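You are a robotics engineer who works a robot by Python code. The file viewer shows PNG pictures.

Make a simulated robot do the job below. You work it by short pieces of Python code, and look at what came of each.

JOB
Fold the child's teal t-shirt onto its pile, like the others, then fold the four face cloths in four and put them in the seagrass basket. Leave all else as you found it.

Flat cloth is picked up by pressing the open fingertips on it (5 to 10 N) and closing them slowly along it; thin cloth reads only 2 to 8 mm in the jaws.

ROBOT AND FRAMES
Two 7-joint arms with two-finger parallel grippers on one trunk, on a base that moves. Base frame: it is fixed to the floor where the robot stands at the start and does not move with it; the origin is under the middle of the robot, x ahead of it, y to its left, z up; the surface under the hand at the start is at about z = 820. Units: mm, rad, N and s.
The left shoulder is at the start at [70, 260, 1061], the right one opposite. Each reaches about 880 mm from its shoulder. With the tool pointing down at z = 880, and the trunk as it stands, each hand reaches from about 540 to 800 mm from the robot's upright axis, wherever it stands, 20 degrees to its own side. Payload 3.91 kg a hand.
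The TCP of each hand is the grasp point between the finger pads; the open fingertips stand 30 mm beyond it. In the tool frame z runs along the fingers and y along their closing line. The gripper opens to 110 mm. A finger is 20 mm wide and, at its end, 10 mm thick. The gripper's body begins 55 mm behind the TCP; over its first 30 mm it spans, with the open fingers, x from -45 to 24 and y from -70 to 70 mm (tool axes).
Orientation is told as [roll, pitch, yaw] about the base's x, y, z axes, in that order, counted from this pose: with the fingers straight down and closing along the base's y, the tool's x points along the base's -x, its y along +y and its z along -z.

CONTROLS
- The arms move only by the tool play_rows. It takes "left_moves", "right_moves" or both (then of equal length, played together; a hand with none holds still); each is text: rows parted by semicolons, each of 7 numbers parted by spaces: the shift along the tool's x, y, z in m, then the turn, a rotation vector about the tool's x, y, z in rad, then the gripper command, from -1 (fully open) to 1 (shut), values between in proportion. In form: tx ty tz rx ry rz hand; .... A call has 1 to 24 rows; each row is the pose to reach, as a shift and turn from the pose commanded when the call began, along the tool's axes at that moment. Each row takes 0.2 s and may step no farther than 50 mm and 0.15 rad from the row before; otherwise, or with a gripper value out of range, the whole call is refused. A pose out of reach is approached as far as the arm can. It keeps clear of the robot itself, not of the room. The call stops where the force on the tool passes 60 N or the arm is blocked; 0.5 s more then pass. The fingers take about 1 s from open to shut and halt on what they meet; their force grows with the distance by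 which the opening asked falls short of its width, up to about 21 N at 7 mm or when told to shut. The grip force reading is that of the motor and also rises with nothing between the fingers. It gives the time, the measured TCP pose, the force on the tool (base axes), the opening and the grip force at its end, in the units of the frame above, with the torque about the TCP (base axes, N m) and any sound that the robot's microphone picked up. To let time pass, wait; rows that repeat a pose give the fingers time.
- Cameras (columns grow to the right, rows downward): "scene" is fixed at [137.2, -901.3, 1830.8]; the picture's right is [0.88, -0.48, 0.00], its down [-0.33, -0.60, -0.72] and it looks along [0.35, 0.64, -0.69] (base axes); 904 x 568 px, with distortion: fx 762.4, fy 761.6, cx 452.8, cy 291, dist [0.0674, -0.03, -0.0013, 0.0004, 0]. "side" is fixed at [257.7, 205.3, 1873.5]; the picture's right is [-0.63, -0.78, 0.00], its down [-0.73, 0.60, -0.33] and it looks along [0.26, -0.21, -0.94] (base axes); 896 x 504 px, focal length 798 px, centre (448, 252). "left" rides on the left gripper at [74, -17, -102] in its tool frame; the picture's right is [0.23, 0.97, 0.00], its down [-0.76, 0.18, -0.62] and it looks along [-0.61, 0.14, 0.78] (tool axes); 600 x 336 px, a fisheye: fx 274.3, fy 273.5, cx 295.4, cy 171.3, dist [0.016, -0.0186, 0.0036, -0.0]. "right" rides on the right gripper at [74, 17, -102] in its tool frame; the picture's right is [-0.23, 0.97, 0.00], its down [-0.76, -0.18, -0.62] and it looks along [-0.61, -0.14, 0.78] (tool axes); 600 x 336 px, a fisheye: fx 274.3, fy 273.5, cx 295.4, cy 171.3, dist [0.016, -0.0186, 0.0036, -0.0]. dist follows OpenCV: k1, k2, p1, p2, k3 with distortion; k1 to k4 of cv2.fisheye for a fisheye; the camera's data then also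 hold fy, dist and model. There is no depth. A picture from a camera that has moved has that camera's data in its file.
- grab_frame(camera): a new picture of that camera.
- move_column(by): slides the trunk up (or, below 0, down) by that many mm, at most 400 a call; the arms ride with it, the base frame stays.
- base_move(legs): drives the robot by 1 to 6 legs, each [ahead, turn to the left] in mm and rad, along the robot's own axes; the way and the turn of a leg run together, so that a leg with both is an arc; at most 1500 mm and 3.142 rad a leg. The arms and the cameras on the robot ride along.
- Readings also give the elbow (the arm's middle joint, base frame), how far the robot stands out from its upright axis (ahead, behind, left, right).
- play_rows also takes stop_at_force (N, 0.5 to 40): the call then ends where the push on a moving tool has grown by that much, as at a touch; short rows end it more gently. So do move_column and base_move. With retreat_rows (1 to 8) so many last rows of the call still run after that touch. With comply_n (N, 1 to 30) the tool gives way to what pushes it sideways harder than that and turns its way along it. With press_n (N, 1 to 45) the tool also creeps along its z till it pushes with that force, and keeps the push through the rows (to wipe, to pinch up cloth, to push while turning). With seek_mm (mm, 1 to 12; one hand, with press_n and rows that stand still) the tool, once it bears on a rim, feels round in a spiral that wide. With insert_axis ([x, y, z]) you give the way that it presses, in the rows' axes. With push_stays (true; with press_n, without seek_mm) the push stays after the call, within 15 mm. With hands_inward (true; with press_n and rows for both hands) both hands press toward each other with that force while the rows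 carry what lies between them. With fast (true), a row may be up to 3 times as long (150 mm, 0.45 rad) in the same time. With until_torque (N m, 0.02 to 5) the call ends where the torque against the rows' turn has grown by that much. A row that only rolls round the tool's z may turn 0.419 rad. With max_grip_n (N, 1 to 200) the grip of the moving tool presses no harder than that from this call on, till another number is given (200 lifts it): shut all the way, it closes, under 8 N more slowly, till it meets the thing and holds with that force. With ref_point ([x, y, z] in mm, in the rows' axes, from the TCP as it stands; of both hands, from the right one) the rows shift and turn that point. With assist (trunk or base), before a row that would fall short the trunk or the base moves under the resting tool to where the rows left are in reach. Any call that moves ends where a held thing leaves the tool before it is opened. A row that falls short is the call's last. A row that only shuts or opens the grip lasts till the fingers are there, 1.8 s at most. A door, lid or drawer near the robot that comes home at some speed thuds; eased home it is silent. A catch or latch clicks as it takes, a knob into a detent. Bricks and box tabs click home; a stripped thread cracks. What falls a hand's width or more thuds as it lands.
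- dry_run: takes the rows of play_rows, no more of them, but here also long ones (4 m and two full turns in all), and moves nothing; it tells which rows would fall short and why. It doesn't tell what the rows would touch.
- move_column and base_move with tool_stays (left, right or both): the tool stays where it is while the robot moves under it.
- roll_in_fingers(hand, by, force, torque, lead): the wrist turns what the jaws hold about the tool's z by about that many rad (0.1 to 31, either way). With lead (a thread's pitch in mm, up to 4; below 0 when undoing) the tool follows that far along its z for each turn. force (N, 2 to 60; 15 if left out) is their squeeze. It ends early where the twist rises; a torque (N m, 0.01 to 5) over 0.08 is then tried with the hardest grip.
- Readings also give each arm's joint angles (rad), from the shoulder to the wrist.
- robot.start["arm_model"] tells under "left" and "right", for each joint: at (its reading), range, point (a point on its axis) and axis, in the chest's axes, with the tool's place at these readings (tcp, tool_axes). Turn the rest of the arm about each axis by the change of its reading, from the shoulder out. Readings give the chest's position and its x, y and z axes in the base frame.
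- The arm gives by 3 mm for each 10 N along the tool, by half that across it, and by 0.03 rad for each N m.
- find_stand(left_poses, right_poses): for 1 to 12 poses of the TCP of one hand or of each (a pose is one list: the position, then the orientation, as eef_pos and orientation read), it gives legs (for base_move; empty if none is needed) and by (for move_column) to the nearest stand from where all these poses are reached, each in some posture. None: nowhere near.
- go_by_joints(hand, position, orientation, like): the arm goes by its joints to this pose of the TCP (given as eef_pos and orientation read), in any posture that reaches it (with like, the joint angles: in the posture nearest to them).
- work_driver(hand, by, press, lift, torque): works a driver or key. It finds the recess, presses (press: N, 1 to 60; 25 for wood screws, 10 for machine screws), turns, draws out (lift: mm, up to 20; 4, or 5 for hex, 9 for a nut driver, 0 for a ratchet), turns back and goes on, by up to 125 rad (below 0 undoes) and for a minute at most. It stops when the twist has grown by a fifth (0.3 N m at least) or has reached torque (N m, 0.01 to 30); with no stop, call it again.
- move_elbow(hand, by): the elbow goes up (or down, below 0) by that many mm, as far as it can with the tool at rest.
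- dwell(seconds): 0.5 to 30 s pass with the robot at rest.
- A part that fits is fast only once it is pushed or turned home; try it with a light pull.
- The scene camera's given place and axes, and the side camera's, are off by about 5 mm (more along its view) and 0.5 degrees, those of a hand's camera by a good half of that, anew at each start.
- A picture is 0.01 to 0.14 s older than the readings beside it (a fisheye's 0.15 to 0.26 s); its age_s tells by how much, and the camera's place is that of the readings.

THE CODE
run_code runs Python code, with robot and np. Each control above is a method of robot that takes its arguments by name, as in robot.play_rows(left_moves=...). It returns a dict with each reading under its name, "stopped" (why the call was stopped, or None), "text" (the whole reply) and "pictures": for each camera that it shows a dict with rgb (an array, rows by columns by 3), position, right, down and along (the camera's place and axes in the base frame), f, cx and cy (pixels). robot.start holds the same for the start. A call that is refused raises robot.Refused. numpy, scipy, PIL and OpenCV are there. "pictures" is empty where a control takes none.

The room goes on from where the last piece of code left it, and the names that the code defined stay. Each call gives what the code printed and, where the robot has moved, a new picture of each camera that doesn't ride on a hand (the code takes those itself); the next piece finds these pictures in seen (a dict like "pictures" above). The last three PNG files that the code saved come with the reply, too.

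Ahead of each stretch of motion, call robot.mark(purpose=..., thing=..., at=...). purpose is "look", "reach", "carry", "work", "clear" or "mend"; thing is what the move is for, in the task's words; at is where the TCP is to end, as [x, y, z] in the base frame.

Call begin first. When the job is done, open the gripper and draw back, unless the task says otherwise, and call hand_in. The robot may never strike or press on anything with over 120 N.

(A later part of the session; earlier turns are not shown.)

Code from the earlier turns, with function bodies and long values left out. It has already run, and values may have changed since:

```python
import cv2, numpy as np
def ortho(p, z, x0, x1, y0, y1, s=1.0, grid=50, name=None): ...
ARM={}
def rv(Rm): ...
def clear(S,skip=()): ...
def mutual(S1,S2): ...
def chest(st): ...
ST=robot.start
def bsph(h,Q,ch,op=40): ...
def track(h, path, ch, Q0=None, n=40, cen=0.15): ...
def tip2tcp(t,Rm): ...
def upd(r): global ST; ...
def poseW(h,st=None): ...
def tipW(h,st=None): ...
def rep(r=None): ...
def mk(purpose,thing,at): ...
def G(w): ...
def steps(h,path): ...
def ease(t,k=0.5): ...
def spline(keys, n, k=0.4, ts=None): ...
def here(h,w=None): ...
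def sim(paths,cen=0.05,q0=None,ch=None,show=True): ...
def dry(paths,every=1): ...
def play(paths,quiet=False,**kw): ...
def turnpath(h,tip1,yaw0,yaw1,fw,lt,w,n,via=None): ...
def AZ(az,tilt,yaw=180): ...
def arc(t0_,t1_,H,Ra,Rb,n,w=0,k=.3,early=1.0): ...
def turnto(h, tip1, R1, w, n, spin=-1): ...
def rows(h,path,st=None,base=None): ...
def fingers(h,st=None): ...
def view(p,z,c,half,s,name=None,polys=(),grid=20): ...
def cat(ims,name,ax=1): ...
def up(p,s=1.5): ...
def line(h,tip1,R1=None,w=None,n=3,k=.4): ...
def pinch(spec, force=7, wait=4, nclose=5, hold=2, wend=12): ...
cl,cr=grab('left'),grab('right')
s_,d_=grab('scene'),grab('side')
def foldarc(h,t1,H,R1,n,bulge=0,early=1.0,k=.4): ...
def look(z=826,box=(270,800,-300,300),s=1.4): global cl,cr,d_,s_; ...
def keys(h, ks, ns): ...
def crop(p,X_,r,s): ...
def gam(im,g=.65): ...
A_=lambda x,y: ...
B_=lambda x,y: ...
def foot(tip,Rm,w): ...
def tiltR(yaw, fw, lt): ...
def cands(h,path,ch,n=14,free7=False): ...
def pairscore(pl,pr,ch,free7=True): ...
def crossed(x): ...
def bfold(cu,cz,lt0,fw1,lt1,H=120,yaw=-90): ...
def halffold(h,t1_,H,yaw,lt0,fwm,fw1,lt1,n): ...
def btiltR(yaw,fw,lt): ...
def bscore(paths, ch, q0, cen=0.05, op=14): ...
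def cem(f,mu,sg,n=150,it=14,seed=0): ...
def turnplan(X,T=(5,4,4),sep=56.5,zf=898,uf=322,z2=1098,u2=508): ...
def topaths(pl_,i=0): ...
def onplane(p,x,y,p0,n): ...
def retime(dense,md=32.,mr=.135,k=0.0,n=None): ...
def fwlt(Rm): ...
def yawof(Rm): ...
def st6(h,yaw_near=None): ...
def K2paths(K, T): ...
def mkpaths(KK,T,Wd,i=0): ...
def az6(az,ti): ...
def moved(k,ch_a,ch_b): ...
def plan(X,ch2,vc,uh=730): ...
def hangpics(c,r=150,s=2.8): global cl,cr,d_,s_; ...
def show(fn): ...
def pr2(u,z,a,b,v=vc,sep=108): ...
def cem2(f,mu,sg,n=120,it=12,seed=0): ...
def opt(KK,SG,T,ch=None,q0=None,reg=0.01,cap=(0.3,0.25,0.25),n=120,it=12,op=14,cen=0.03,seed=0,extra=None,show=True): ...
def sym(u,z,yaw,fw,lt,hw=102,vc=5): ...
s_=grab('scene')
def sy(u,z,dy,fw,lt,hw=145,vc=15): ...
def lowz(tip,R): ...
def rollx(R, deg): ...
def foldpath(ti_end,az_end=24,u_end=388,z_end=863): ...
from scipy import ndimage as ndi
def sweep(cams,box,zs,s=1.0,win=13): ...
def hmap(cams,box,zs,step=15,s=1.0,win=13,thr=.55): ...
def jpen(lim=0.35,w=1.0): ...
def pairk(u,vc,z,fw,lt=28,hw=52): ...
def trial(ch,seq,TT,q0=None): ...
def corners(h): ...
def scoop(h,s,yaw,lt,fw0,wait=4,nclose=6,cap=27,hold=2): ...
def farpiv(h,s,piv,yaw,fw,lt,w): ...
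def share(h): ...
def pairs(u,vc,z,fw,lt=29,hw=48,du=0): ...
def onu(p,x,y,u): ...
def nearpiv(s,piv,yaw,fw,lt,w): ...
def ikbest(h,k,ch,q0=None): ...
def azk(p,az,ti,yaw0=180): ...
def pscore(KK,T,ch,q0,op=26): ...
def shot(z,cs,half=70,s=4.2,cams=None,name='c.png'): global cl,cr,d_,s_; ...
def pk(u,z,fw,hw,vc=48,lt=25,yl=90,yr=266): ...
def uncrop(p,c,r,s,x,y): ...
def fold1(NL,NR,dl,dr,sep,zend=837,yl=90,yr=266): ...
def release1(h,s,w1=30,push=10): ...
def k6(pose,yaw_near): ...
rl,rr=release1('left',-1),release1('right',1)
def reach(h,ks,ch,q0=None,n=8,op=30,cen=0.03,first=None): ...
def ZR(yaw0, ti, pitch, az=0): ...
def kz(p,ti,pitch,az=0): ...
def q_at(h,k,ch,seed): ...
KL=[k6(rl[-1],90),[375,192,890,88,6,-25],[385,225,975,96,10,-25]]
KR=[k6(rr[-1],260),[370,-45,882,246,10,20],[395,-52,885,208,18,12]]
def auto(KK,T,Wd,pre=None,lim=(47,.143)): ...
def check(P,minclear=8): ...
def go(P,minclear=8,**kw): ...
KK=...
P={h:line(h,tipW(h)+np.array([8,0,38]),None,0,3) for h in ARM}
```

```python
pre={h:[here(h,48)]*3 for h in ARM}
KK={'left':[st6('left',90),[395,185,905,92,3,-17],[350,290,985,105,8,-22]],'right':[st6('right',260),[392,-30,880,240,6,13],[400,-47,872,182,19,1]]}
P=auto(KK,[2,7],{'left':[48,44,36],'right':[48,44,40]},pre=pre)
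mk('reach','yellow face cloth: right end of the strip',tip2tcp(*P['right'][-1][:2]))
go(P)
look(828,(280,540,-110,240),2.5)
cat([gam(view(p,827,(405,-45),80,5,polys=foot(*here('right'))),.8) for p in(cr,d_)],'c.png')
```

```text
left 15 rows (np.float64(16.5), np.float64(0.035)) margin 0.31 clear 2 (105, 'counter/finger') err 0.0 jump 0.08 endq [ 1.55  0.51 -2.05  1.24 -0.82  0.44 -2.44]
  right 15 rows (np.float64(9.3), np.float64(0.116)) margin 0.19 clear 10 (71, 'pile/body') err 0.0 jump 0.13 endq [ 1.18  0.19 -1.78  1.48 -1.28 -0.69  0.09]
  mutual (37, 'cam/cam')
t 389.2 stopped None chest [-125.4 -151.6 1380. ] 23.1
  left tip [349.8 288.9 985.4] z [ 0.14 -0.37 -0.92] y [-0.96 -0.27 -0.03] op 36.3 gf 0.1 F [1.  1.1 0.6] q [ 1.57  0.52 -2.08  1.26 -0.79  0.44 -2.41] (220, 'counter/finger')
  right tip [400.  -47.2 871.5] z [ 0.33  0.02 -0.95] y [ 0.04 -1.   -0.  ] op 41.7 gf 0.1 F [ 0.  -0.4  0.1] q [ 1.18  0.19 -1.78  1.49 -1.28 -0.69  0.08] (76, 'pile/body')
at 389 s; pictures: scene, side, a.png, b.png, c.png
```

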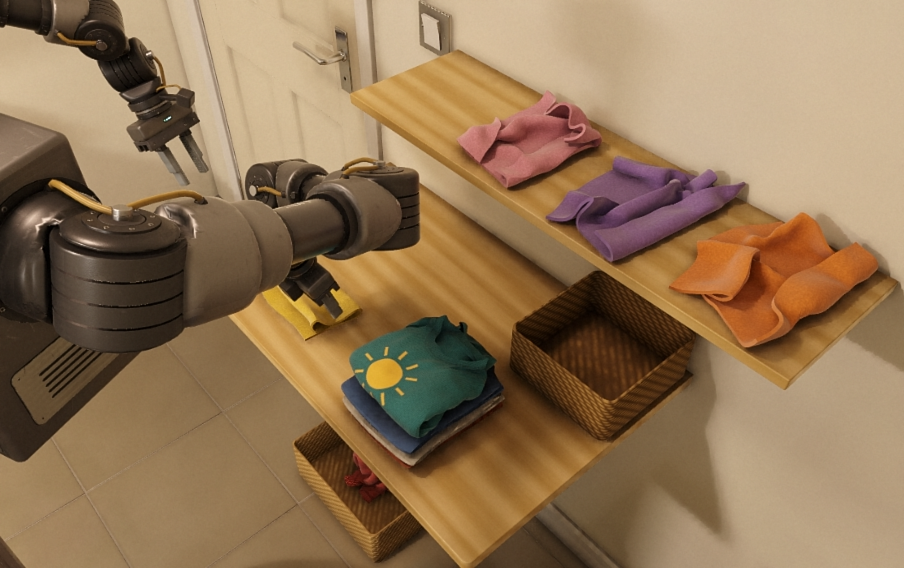

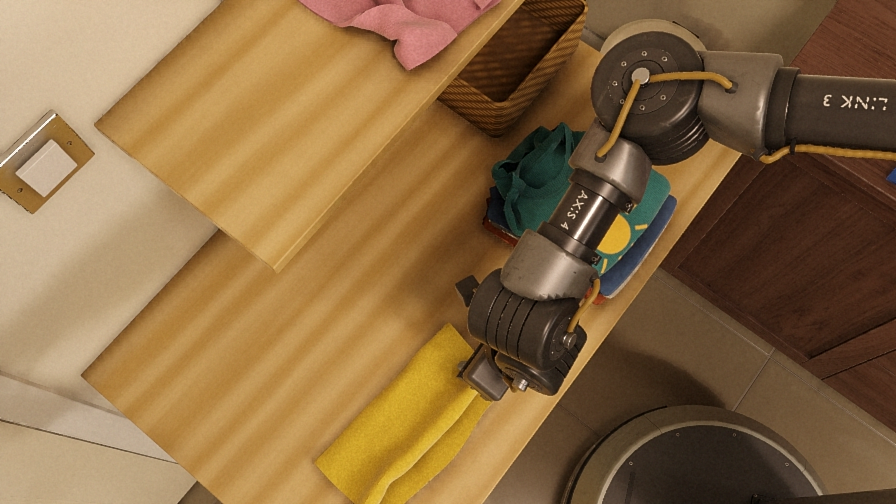

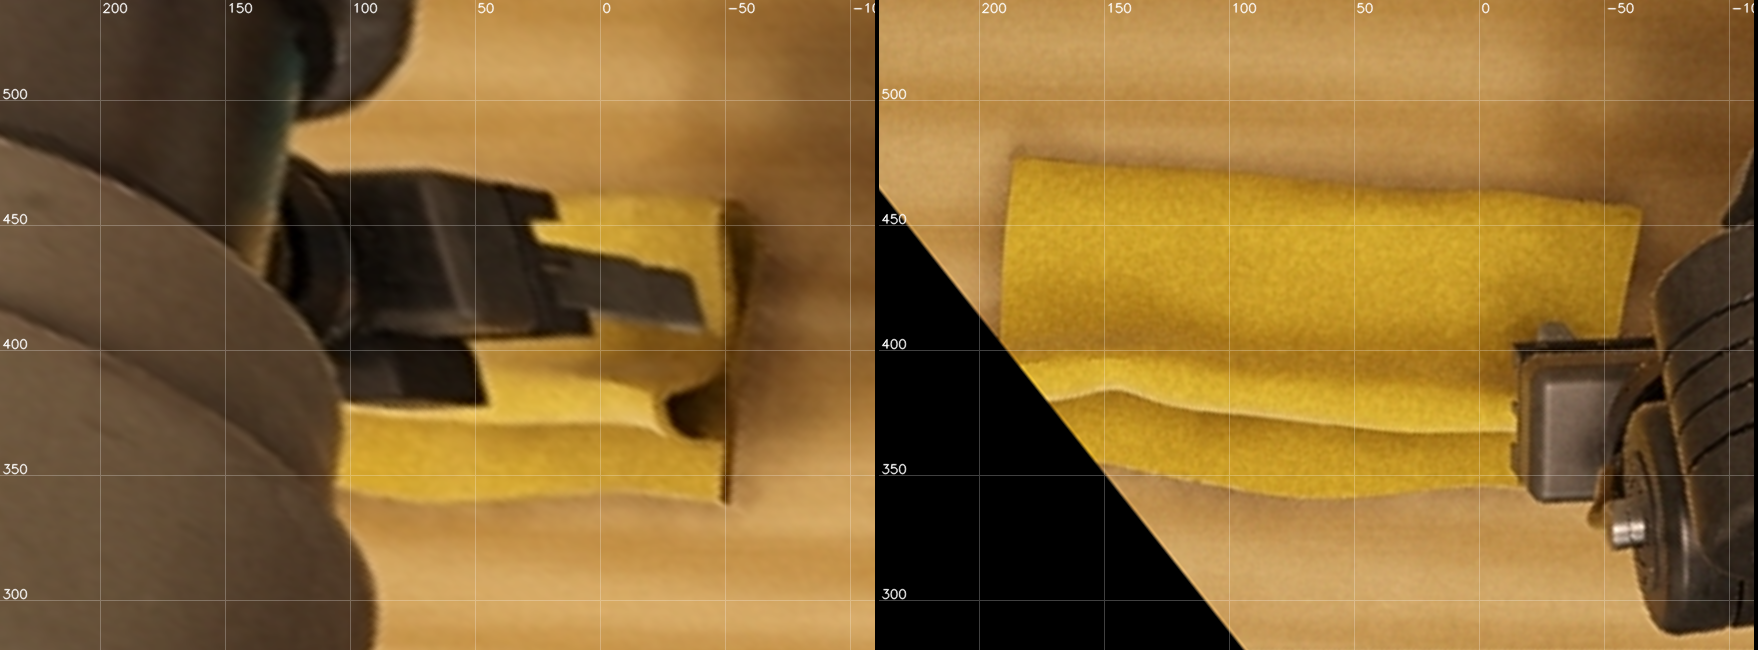

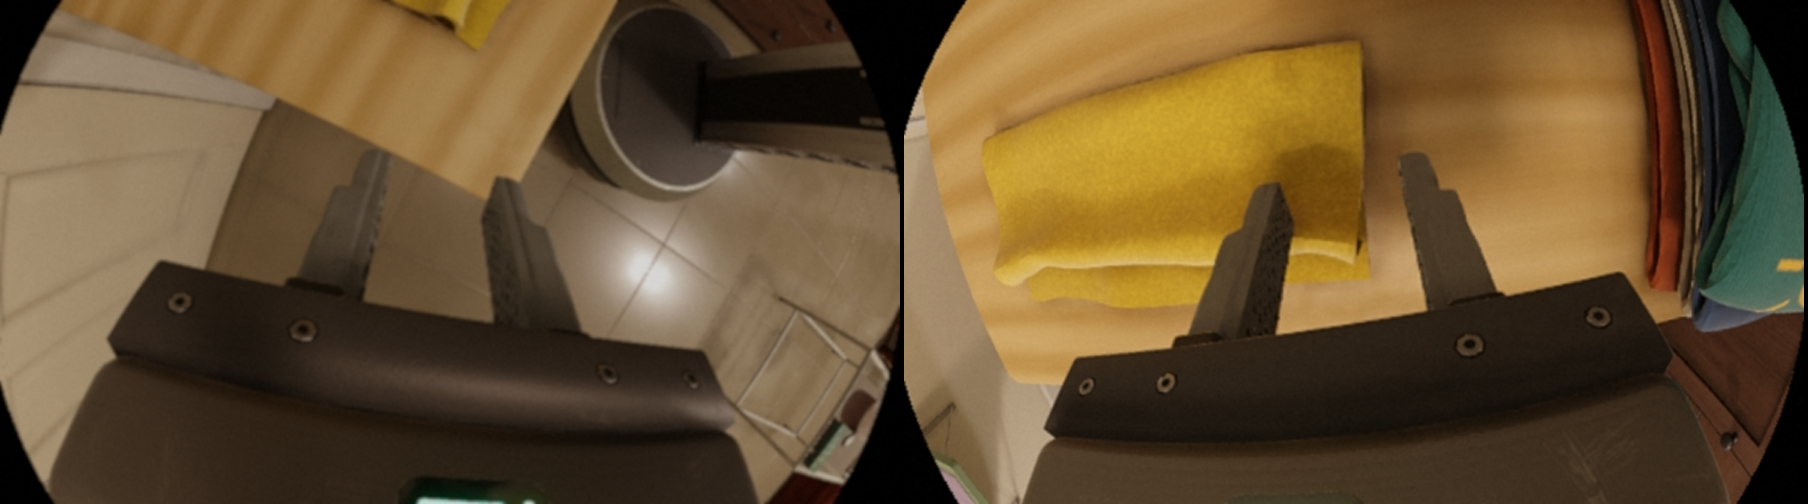

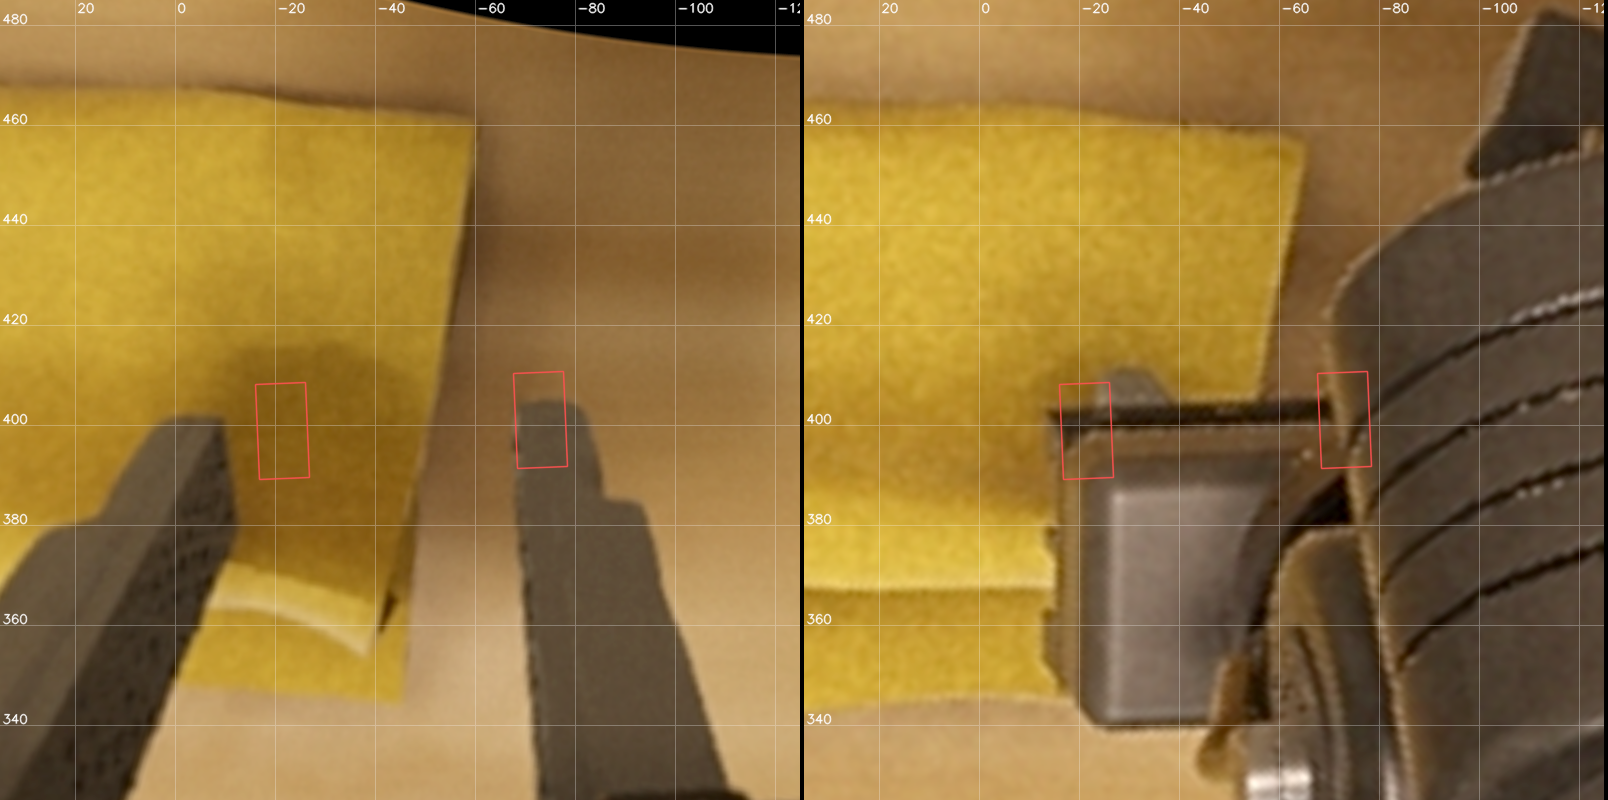

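```python
KK={'left':[st6('left',105),[385,195,890,93,3,-17],[392,166,862,90,1,-15],[392,165,833,90,1,-15]],'right':[st6('right',182),[385,-30,878,245,5,12],[379,-23,863,264,1,15],[379,-22,833,264,1,15]]}
P=auto(KK,[5,2,2],[38,38,38,38])
for h in P:
    t,Rm,w=P[h][-1]; P[h]+=[(t,Rm,20),(t,Rm,0),(t,Rm,0)]
mk('mend','yellow face cloth: rolled-under edge',tip2tcp(*P['right'][-1][:2]))
go(P)
P={h:keys(h,[(tipW(h)+np.array([-14,0,24]),None,0),(tipW(h)+np.array([-33,0,18]),None,0)],[2,2]) for h in ARM}; go(P)
look(828,(280,540,-110,240),2.5)
cat([gam(crop(s_,(370,-20,840),55,8)),gam(crop(d_,(370,60,840),110,4))],'c.png')
```

```text
left 19 rows (np.float64(16.3), np.float64(0.028)) margin 0.31 clear 15 (69, 'counter/finger') err 0.0 jump 0.08 endq [ 1.27 -0.01 -2.25  0.67 -0.73  0.51 -2.59]
  right 19 rows (np.float64(18.1), np.float64(0.128)) margin 0.23 clear 1 (75, 'pile/body') err 0.0 jump 0.14 endq [ 1.24  0.27 -2.02  1.42 -0.73 -0.24 -1.54]
  mutual (56, 'cam/cam')
t 394.2 stopped None chest [-125.8 -151.3 1381. ] 23.1
  left tip [390.4 165.3 833.1] z [ 0.01 -0.26 -0.97] y [-1.    0.   -0.01] op 11.3 gf 21.0 F [0.8 0.6 0.4] q [ 1.28 -0.01 -2.29  0.69 -0.7   0.53 -2.56] (70, 'counter/finger')
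  right tip [379.  -22.1 833.5] z [ 0.02  0.25 -0.97] y [ 0.99 -0.1  -0.01] op 6.2 gf 12.5 F [ 0.5 -0.2  0.7] q [ 1.23  0.27 -1.99  1.42 -0.75 -0.25 -1.56] (70, 'counter/finger')
  left 4 rows (np.float64(18.1), np.float64(0.0)) margin 0.33 clear 0 (86, 'counter/finger') err 0.0 jump 0.13 endq [ 1.34  0.14 -2.19  1.02 -0.74  0.33 -2.52]
  right 4 rows (np.float64(18.1), np.float64(0.0)) margin 0.59 clear 0 (87, 'counter/finger') err 0.0 jump 0.07 endq [ 1.24  0.28 -1.97  1.56 -0.8  -0.34 -1.45]
  mutual (56, 'cam/cam')
t 395.4 stopped None chest [-126.2 -150.9 1380.9] 23.1
  left tip [357.5 165.2 851.6] z [ 0.01 -0.26 -0.97] y [-1.    0.   -0.01] op 11.1 gf 21.3 F [0.7 1.2 0.4] q [ 1.35  0.13 -2.2   1.02 -0.72  0.34 -2.5 ] (89, 'counter/finger')
  right tip [345.5 -22.2 851.5] z [ 0.02  0.25 -0.97] y [ 0.99 -0.1  -0.01] op 6.2 gf 12.0 F [ 0.3  0.1 -0.1] q [ 1.26  0.28 -2.    1.57 -0.79 -0.34 -1.44] (88, 'counter/finger')
at 396 s; pictures: scene, side, a.png, b.png, c.png
```

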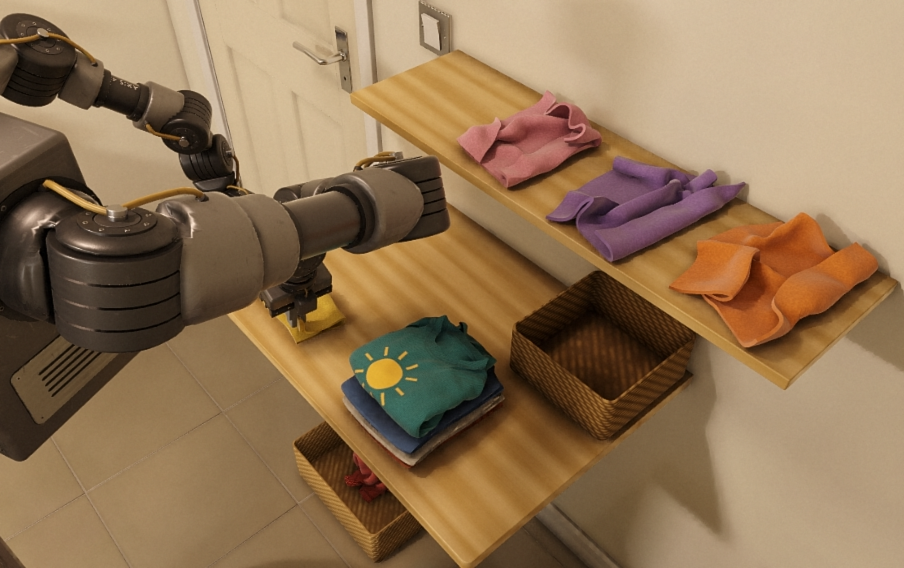

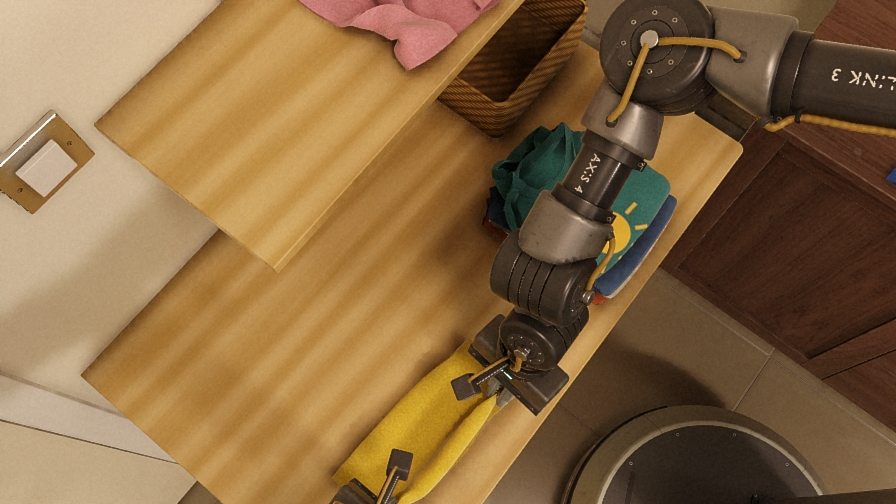

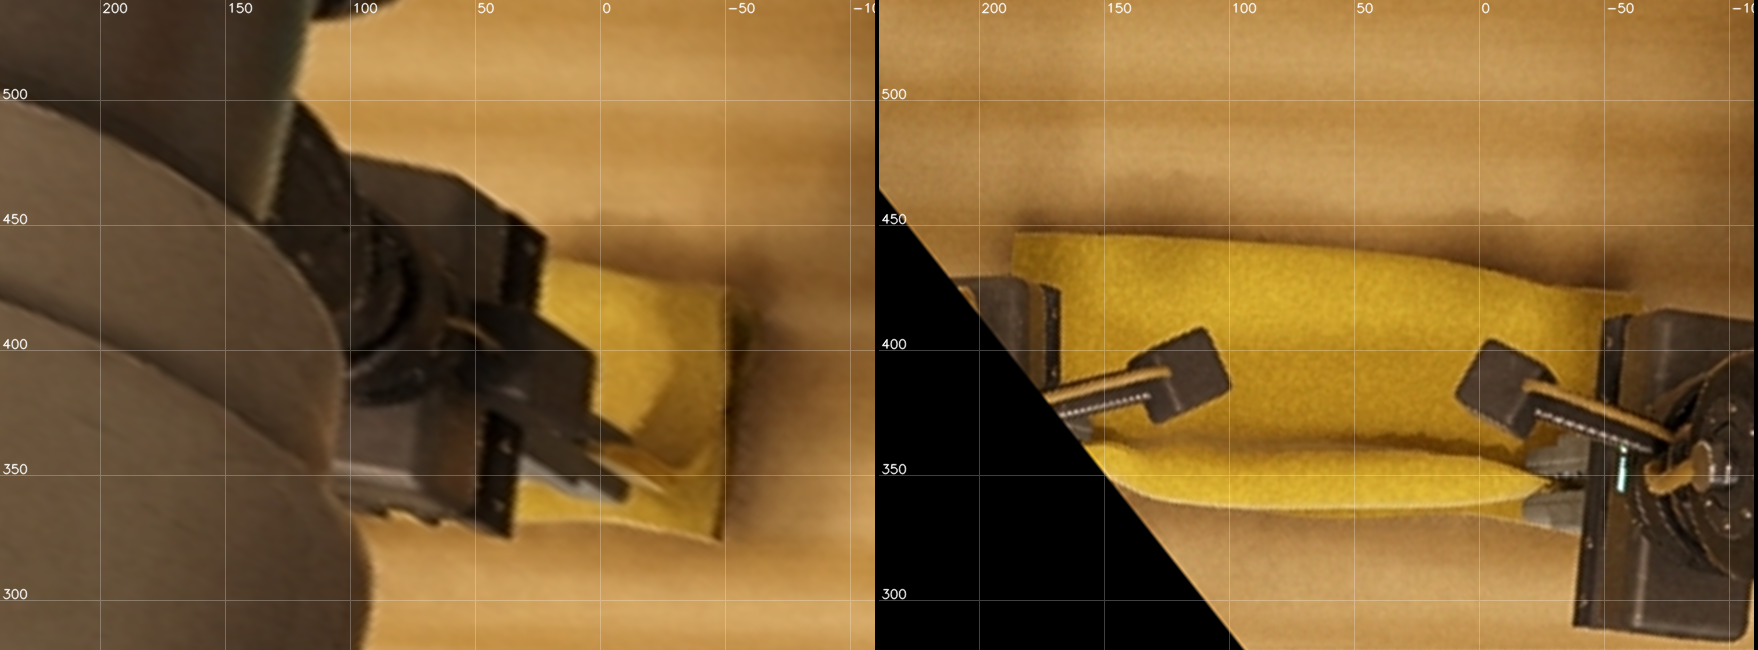

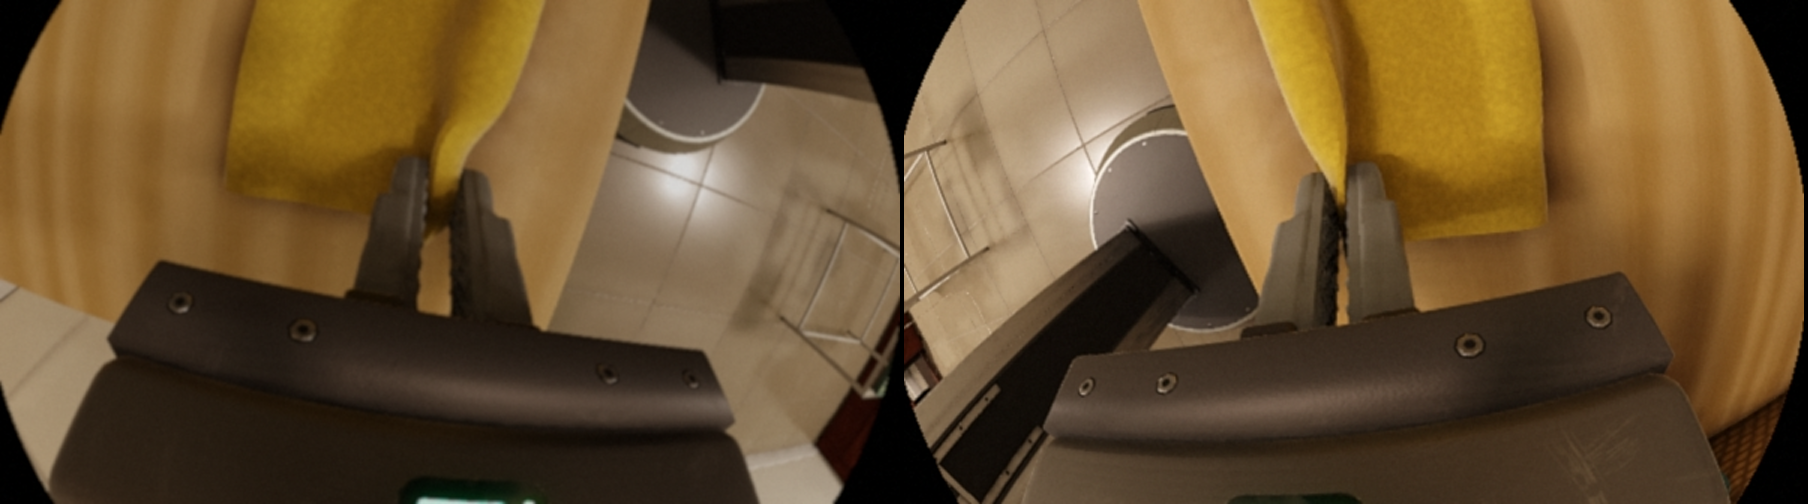

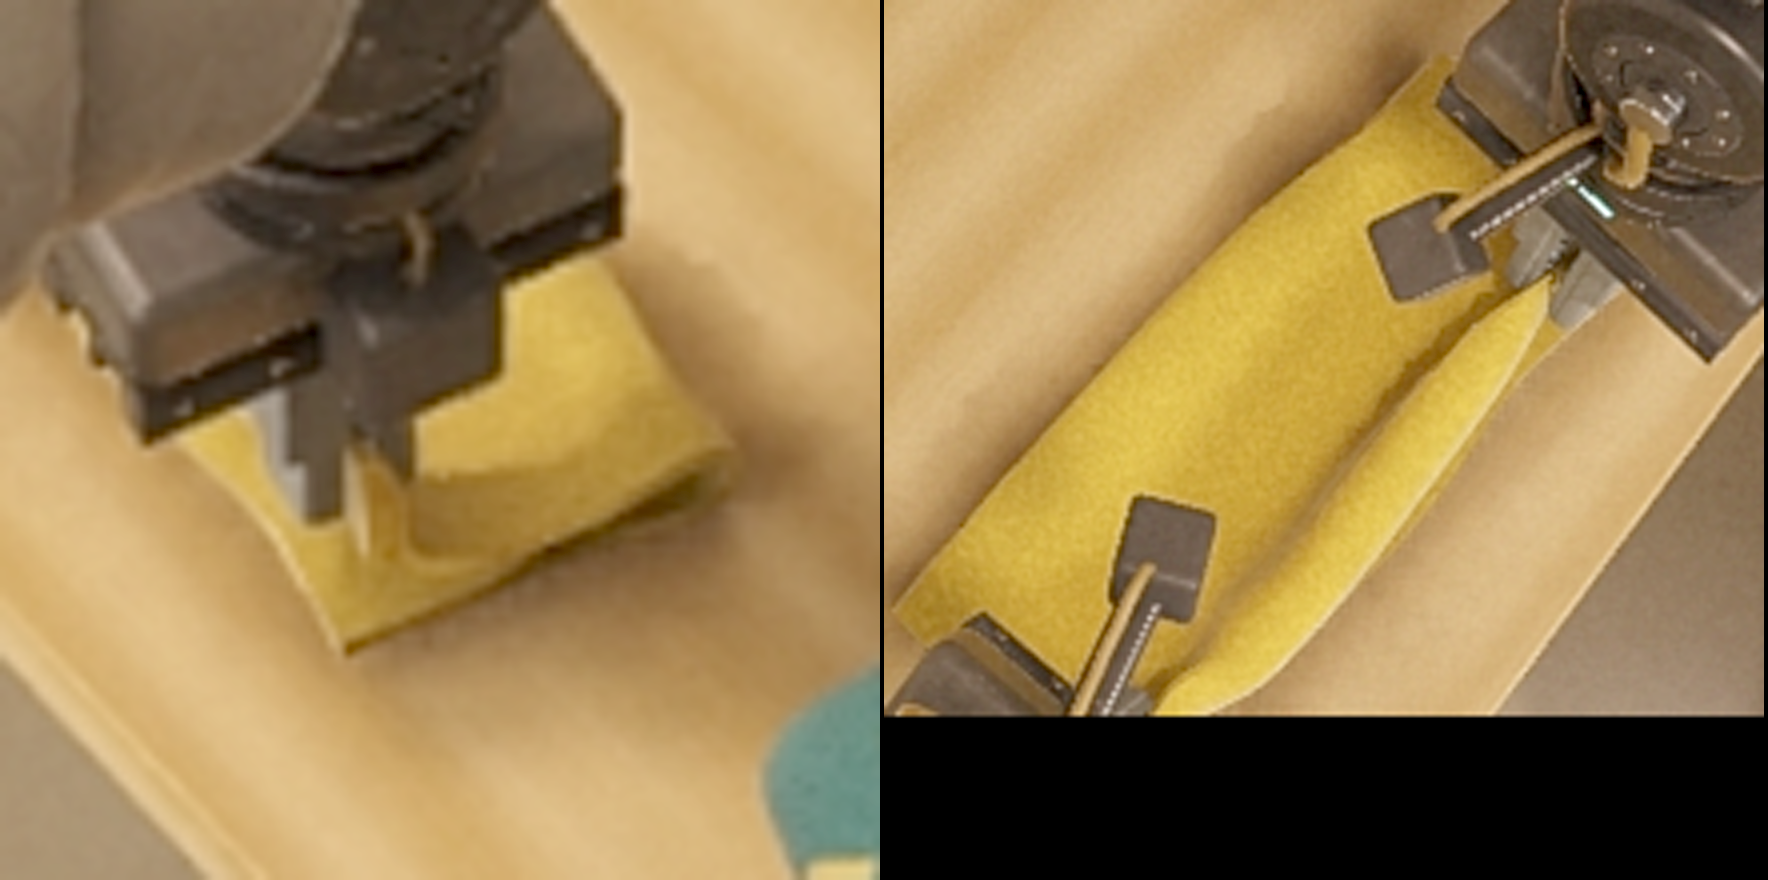

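```python
def rollback(h,s,d0=-8,back=26,z1=835,z2=830.5,w1=42):
    t,Rm,w0=here(h); y=Rm[:,1]*s; y[2]=0; y/=np.linalg.norm(y); at=lambda d,z:np.r_[(t+y*d)[:2],z]
    p=[(at(d0,(t[2]+z1)/2+2),Rm,0),(at(d0,z1+1),Rm,0),(at(d0+back*.35,z1),Rm,0),(at(d0+back*.7,z1-1),Rm,0),(at(d0+back,z2+1),Rm,0),(at(d0+back,z2),Rm,0)]
    p+=[(at(d0+back+(w-w0)/2,z2+dz),Rm,w) for w,dz in((16,0),(26,0),(35,.5),(w1,2),(w1,14))]
    return p
pre={'left':rollback('left',-1),'right':rollback('right',1)}
KK={'left':[k6(pre['left'][-1],90),[390,185,890,92,3,-17],[350,290,985,105,8,-22]],'right':[k6(pre['right'][-1],260),[382,-30,878,242,6,13],[385,-45,872,180,19,0]]}
P=auto(KK,[2,7],{'left':[42,40,36],'right':[42,42,40]},pre=pre)
go(P)
look(828,(280,540,-110,240),2.5)
cat([gam(view(p,827,(385,-45),80,5,polys=foot(*here('right'))),.8) for p in(cr,d_)],'c.png')
```

```text
left 25 rows (np.float64(17.7), np.float64(0.027)) margin 0.3 clear 5 (67, 'counter/finger') err 0.0 jump 0.09 endq [ 1.54  0.52 -2.03  1.23 -0.84  0.44 -2.45]
  right 25 rows (np.float64(14.9), np.float64(0.134)) margin 0.16 clear 18 (74, 'pile/body') err 0.0 jump 0.16 endq [ 1.19  0.15 -1.81  1.5  -1.31 -0.68  0.2 ]
  mutual (55, 'cam/cam')
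t 401.7 stopped None chest [-126.  -150.7 1381.2] 23.1
  left tip [349.3 289.9 984.3] z [ 0.13 -0.37 -0.92] y [-0.96 -0.27 -0.03] op 36.5 gf 0.0 F [0.9 1.1 0.6] q [ 1.57  0.51 -2.09  1.25 -0.78  0.45 -2.41] (219, 'counter/finger')
  right tip [384.  -44.5 871.8] z [ 0.32 -0.01 -0.95] y [ 0.   -1.    0.01] op 39.4 gf 0.1 F [-0.1 -0.1  0.2] q [ 1.23  0.14 -1.88  1.51 -1.28 -0.64  0.23] (82, 'pile/body')
at 402 s; pictures: scene, side, a.png, b.png, c.png
```

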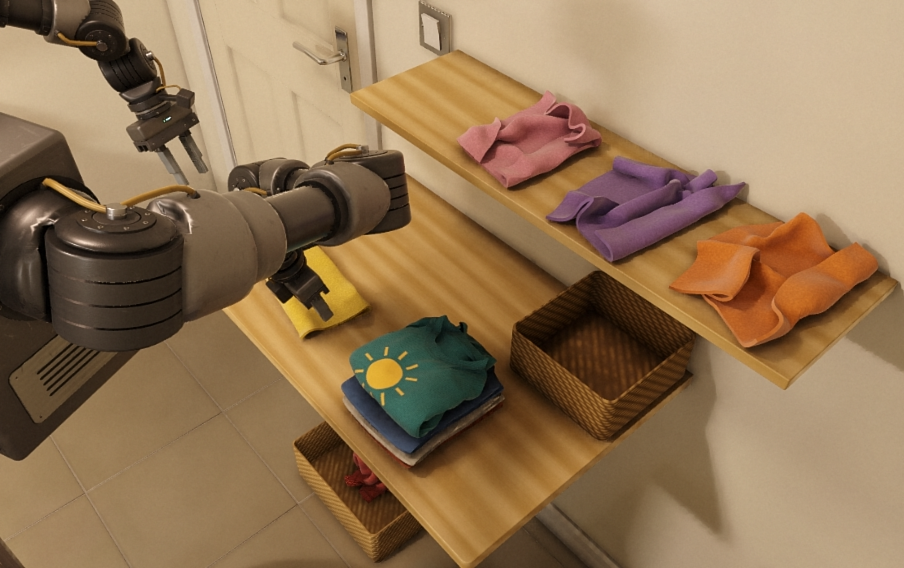

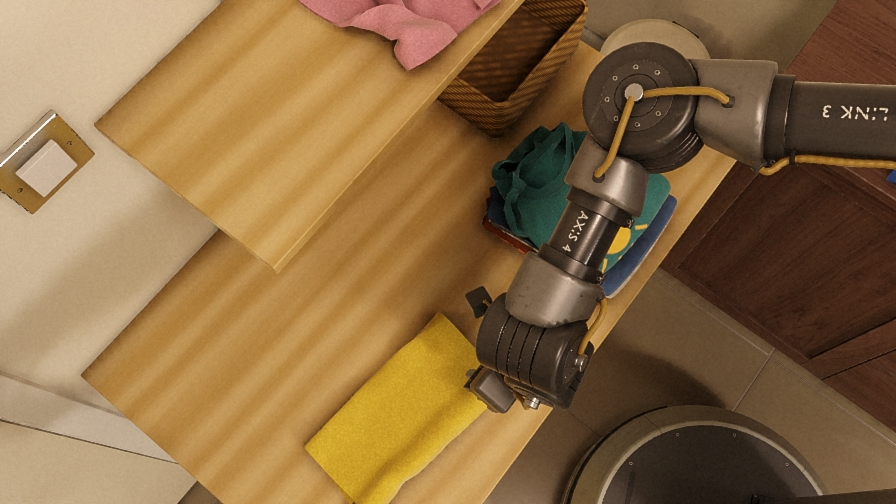

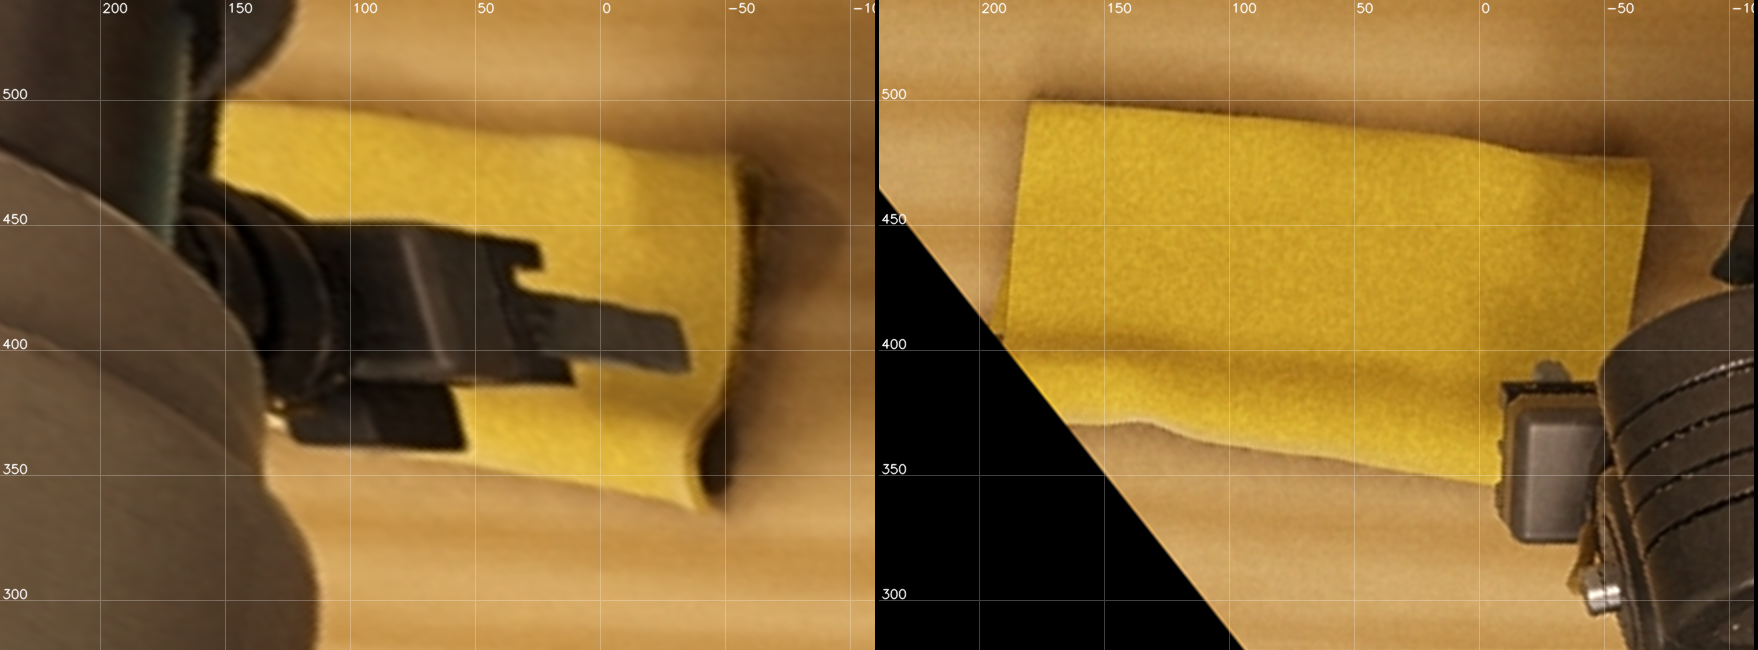

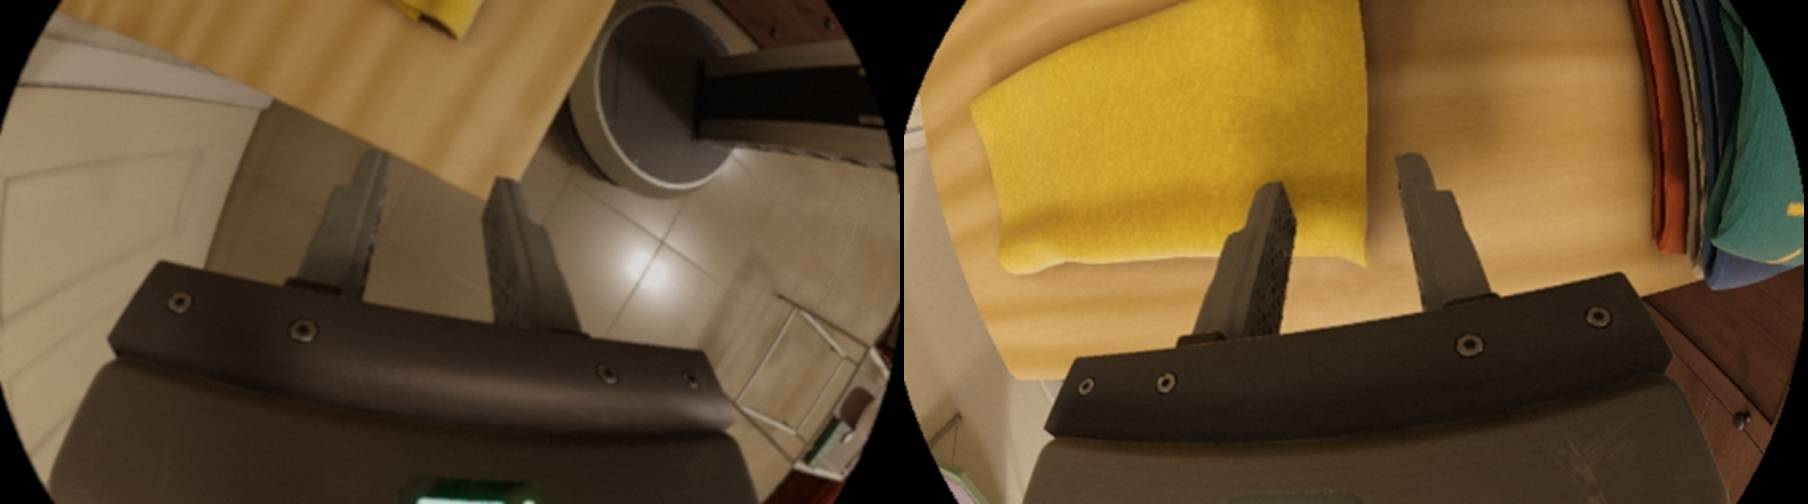

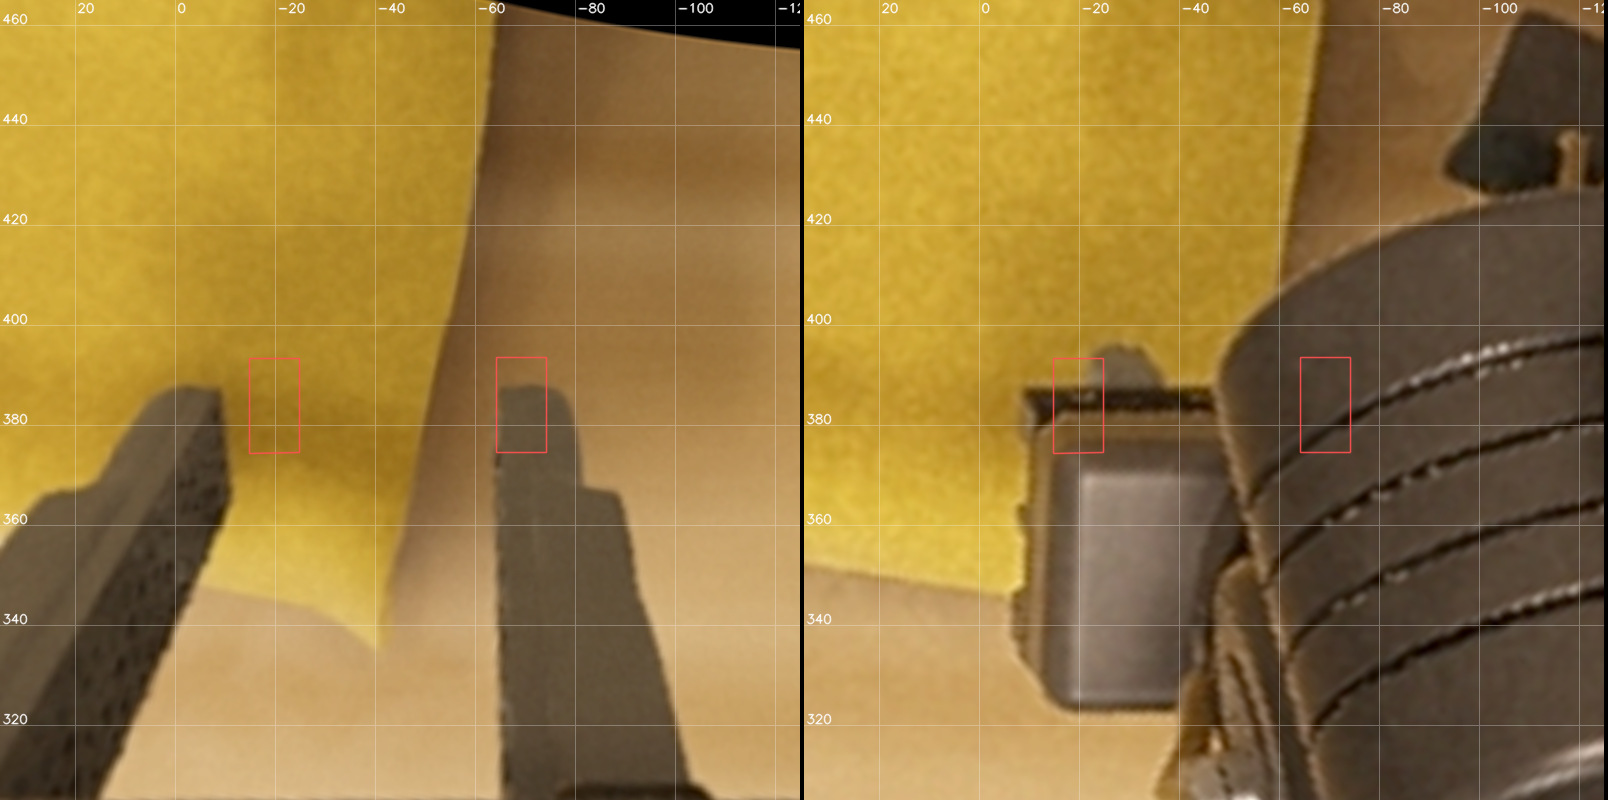

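```python
KK={'left':[st6('left',105),[375,200,890,90,3,-17],[380,171,856,86,1,-15],[380,170,827,86,1,-15]],'right':[st6('right',180),[365,-32,875,245,5,12],[355,-25,854,262,1,15],[355,-24,826.5,262,1,15]]}
P=auto(KK,[5,2,2],{'left':[36,32,31,31],'right':[39,32,29,29]})
for h in P:
    t,Rm,w=P[h][-1]; P[h]+=[(t,Rm,18),(t,Rm,0),(t,Rm,0)]
mk('mend','yellow face cloth: redo the first fold',tip2tcp(*P['right'][-1][:2]))
go(P)
look(828,(280,540,-110,240),2.5)
```

```text
left 18 rows (np.float64(16.6), np.float64(0.033)) margin 0.3 clear 14 (63, 'counter/finger') err 0.0 jump 0.07 endq [ 1.27  0.03 -2.26  0.75 -0.7   0.47 -2.64]
  right 18 rows (np.float64(15.5), np.float64(0.125)) margin 0.24 clear 4 (75, 'pile/body') err 0.0 jump 0.14 endq [ 1.26  0.25 -2.1   1.49 -0.67 -0.28 -1.43]
  mutual (64, 'cam/cam')
t 411.1 stopped None chest [-126.1 -151.4 1380.4] 23.1
  left tip [380.  168.8 828.2] z [ 0.02 -0.26 -0.96] y [-1.    0.06 -0.04] op 0.0 gf 5.6 F [0.5 0.9 0.6] q [ 1.29  0.04 -2.28  0.78 -0.67  0.47 -2.6 ] (64, 'counter/finger')
  right tip [355.7 -24.2 827. ] z [ 0.02  0.26 -0.96] y [ 0.99 -0.14 -0.02] op 4.9 gf 21.0 F [ 0.3 -0.1  3.3] q [ 1.25  0.26 -2.08  1.49 -0.68 -0.29 -1.44] (64, 'counter/finger')
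at 411 s; pictures: scene, side, a.png, b.png
```

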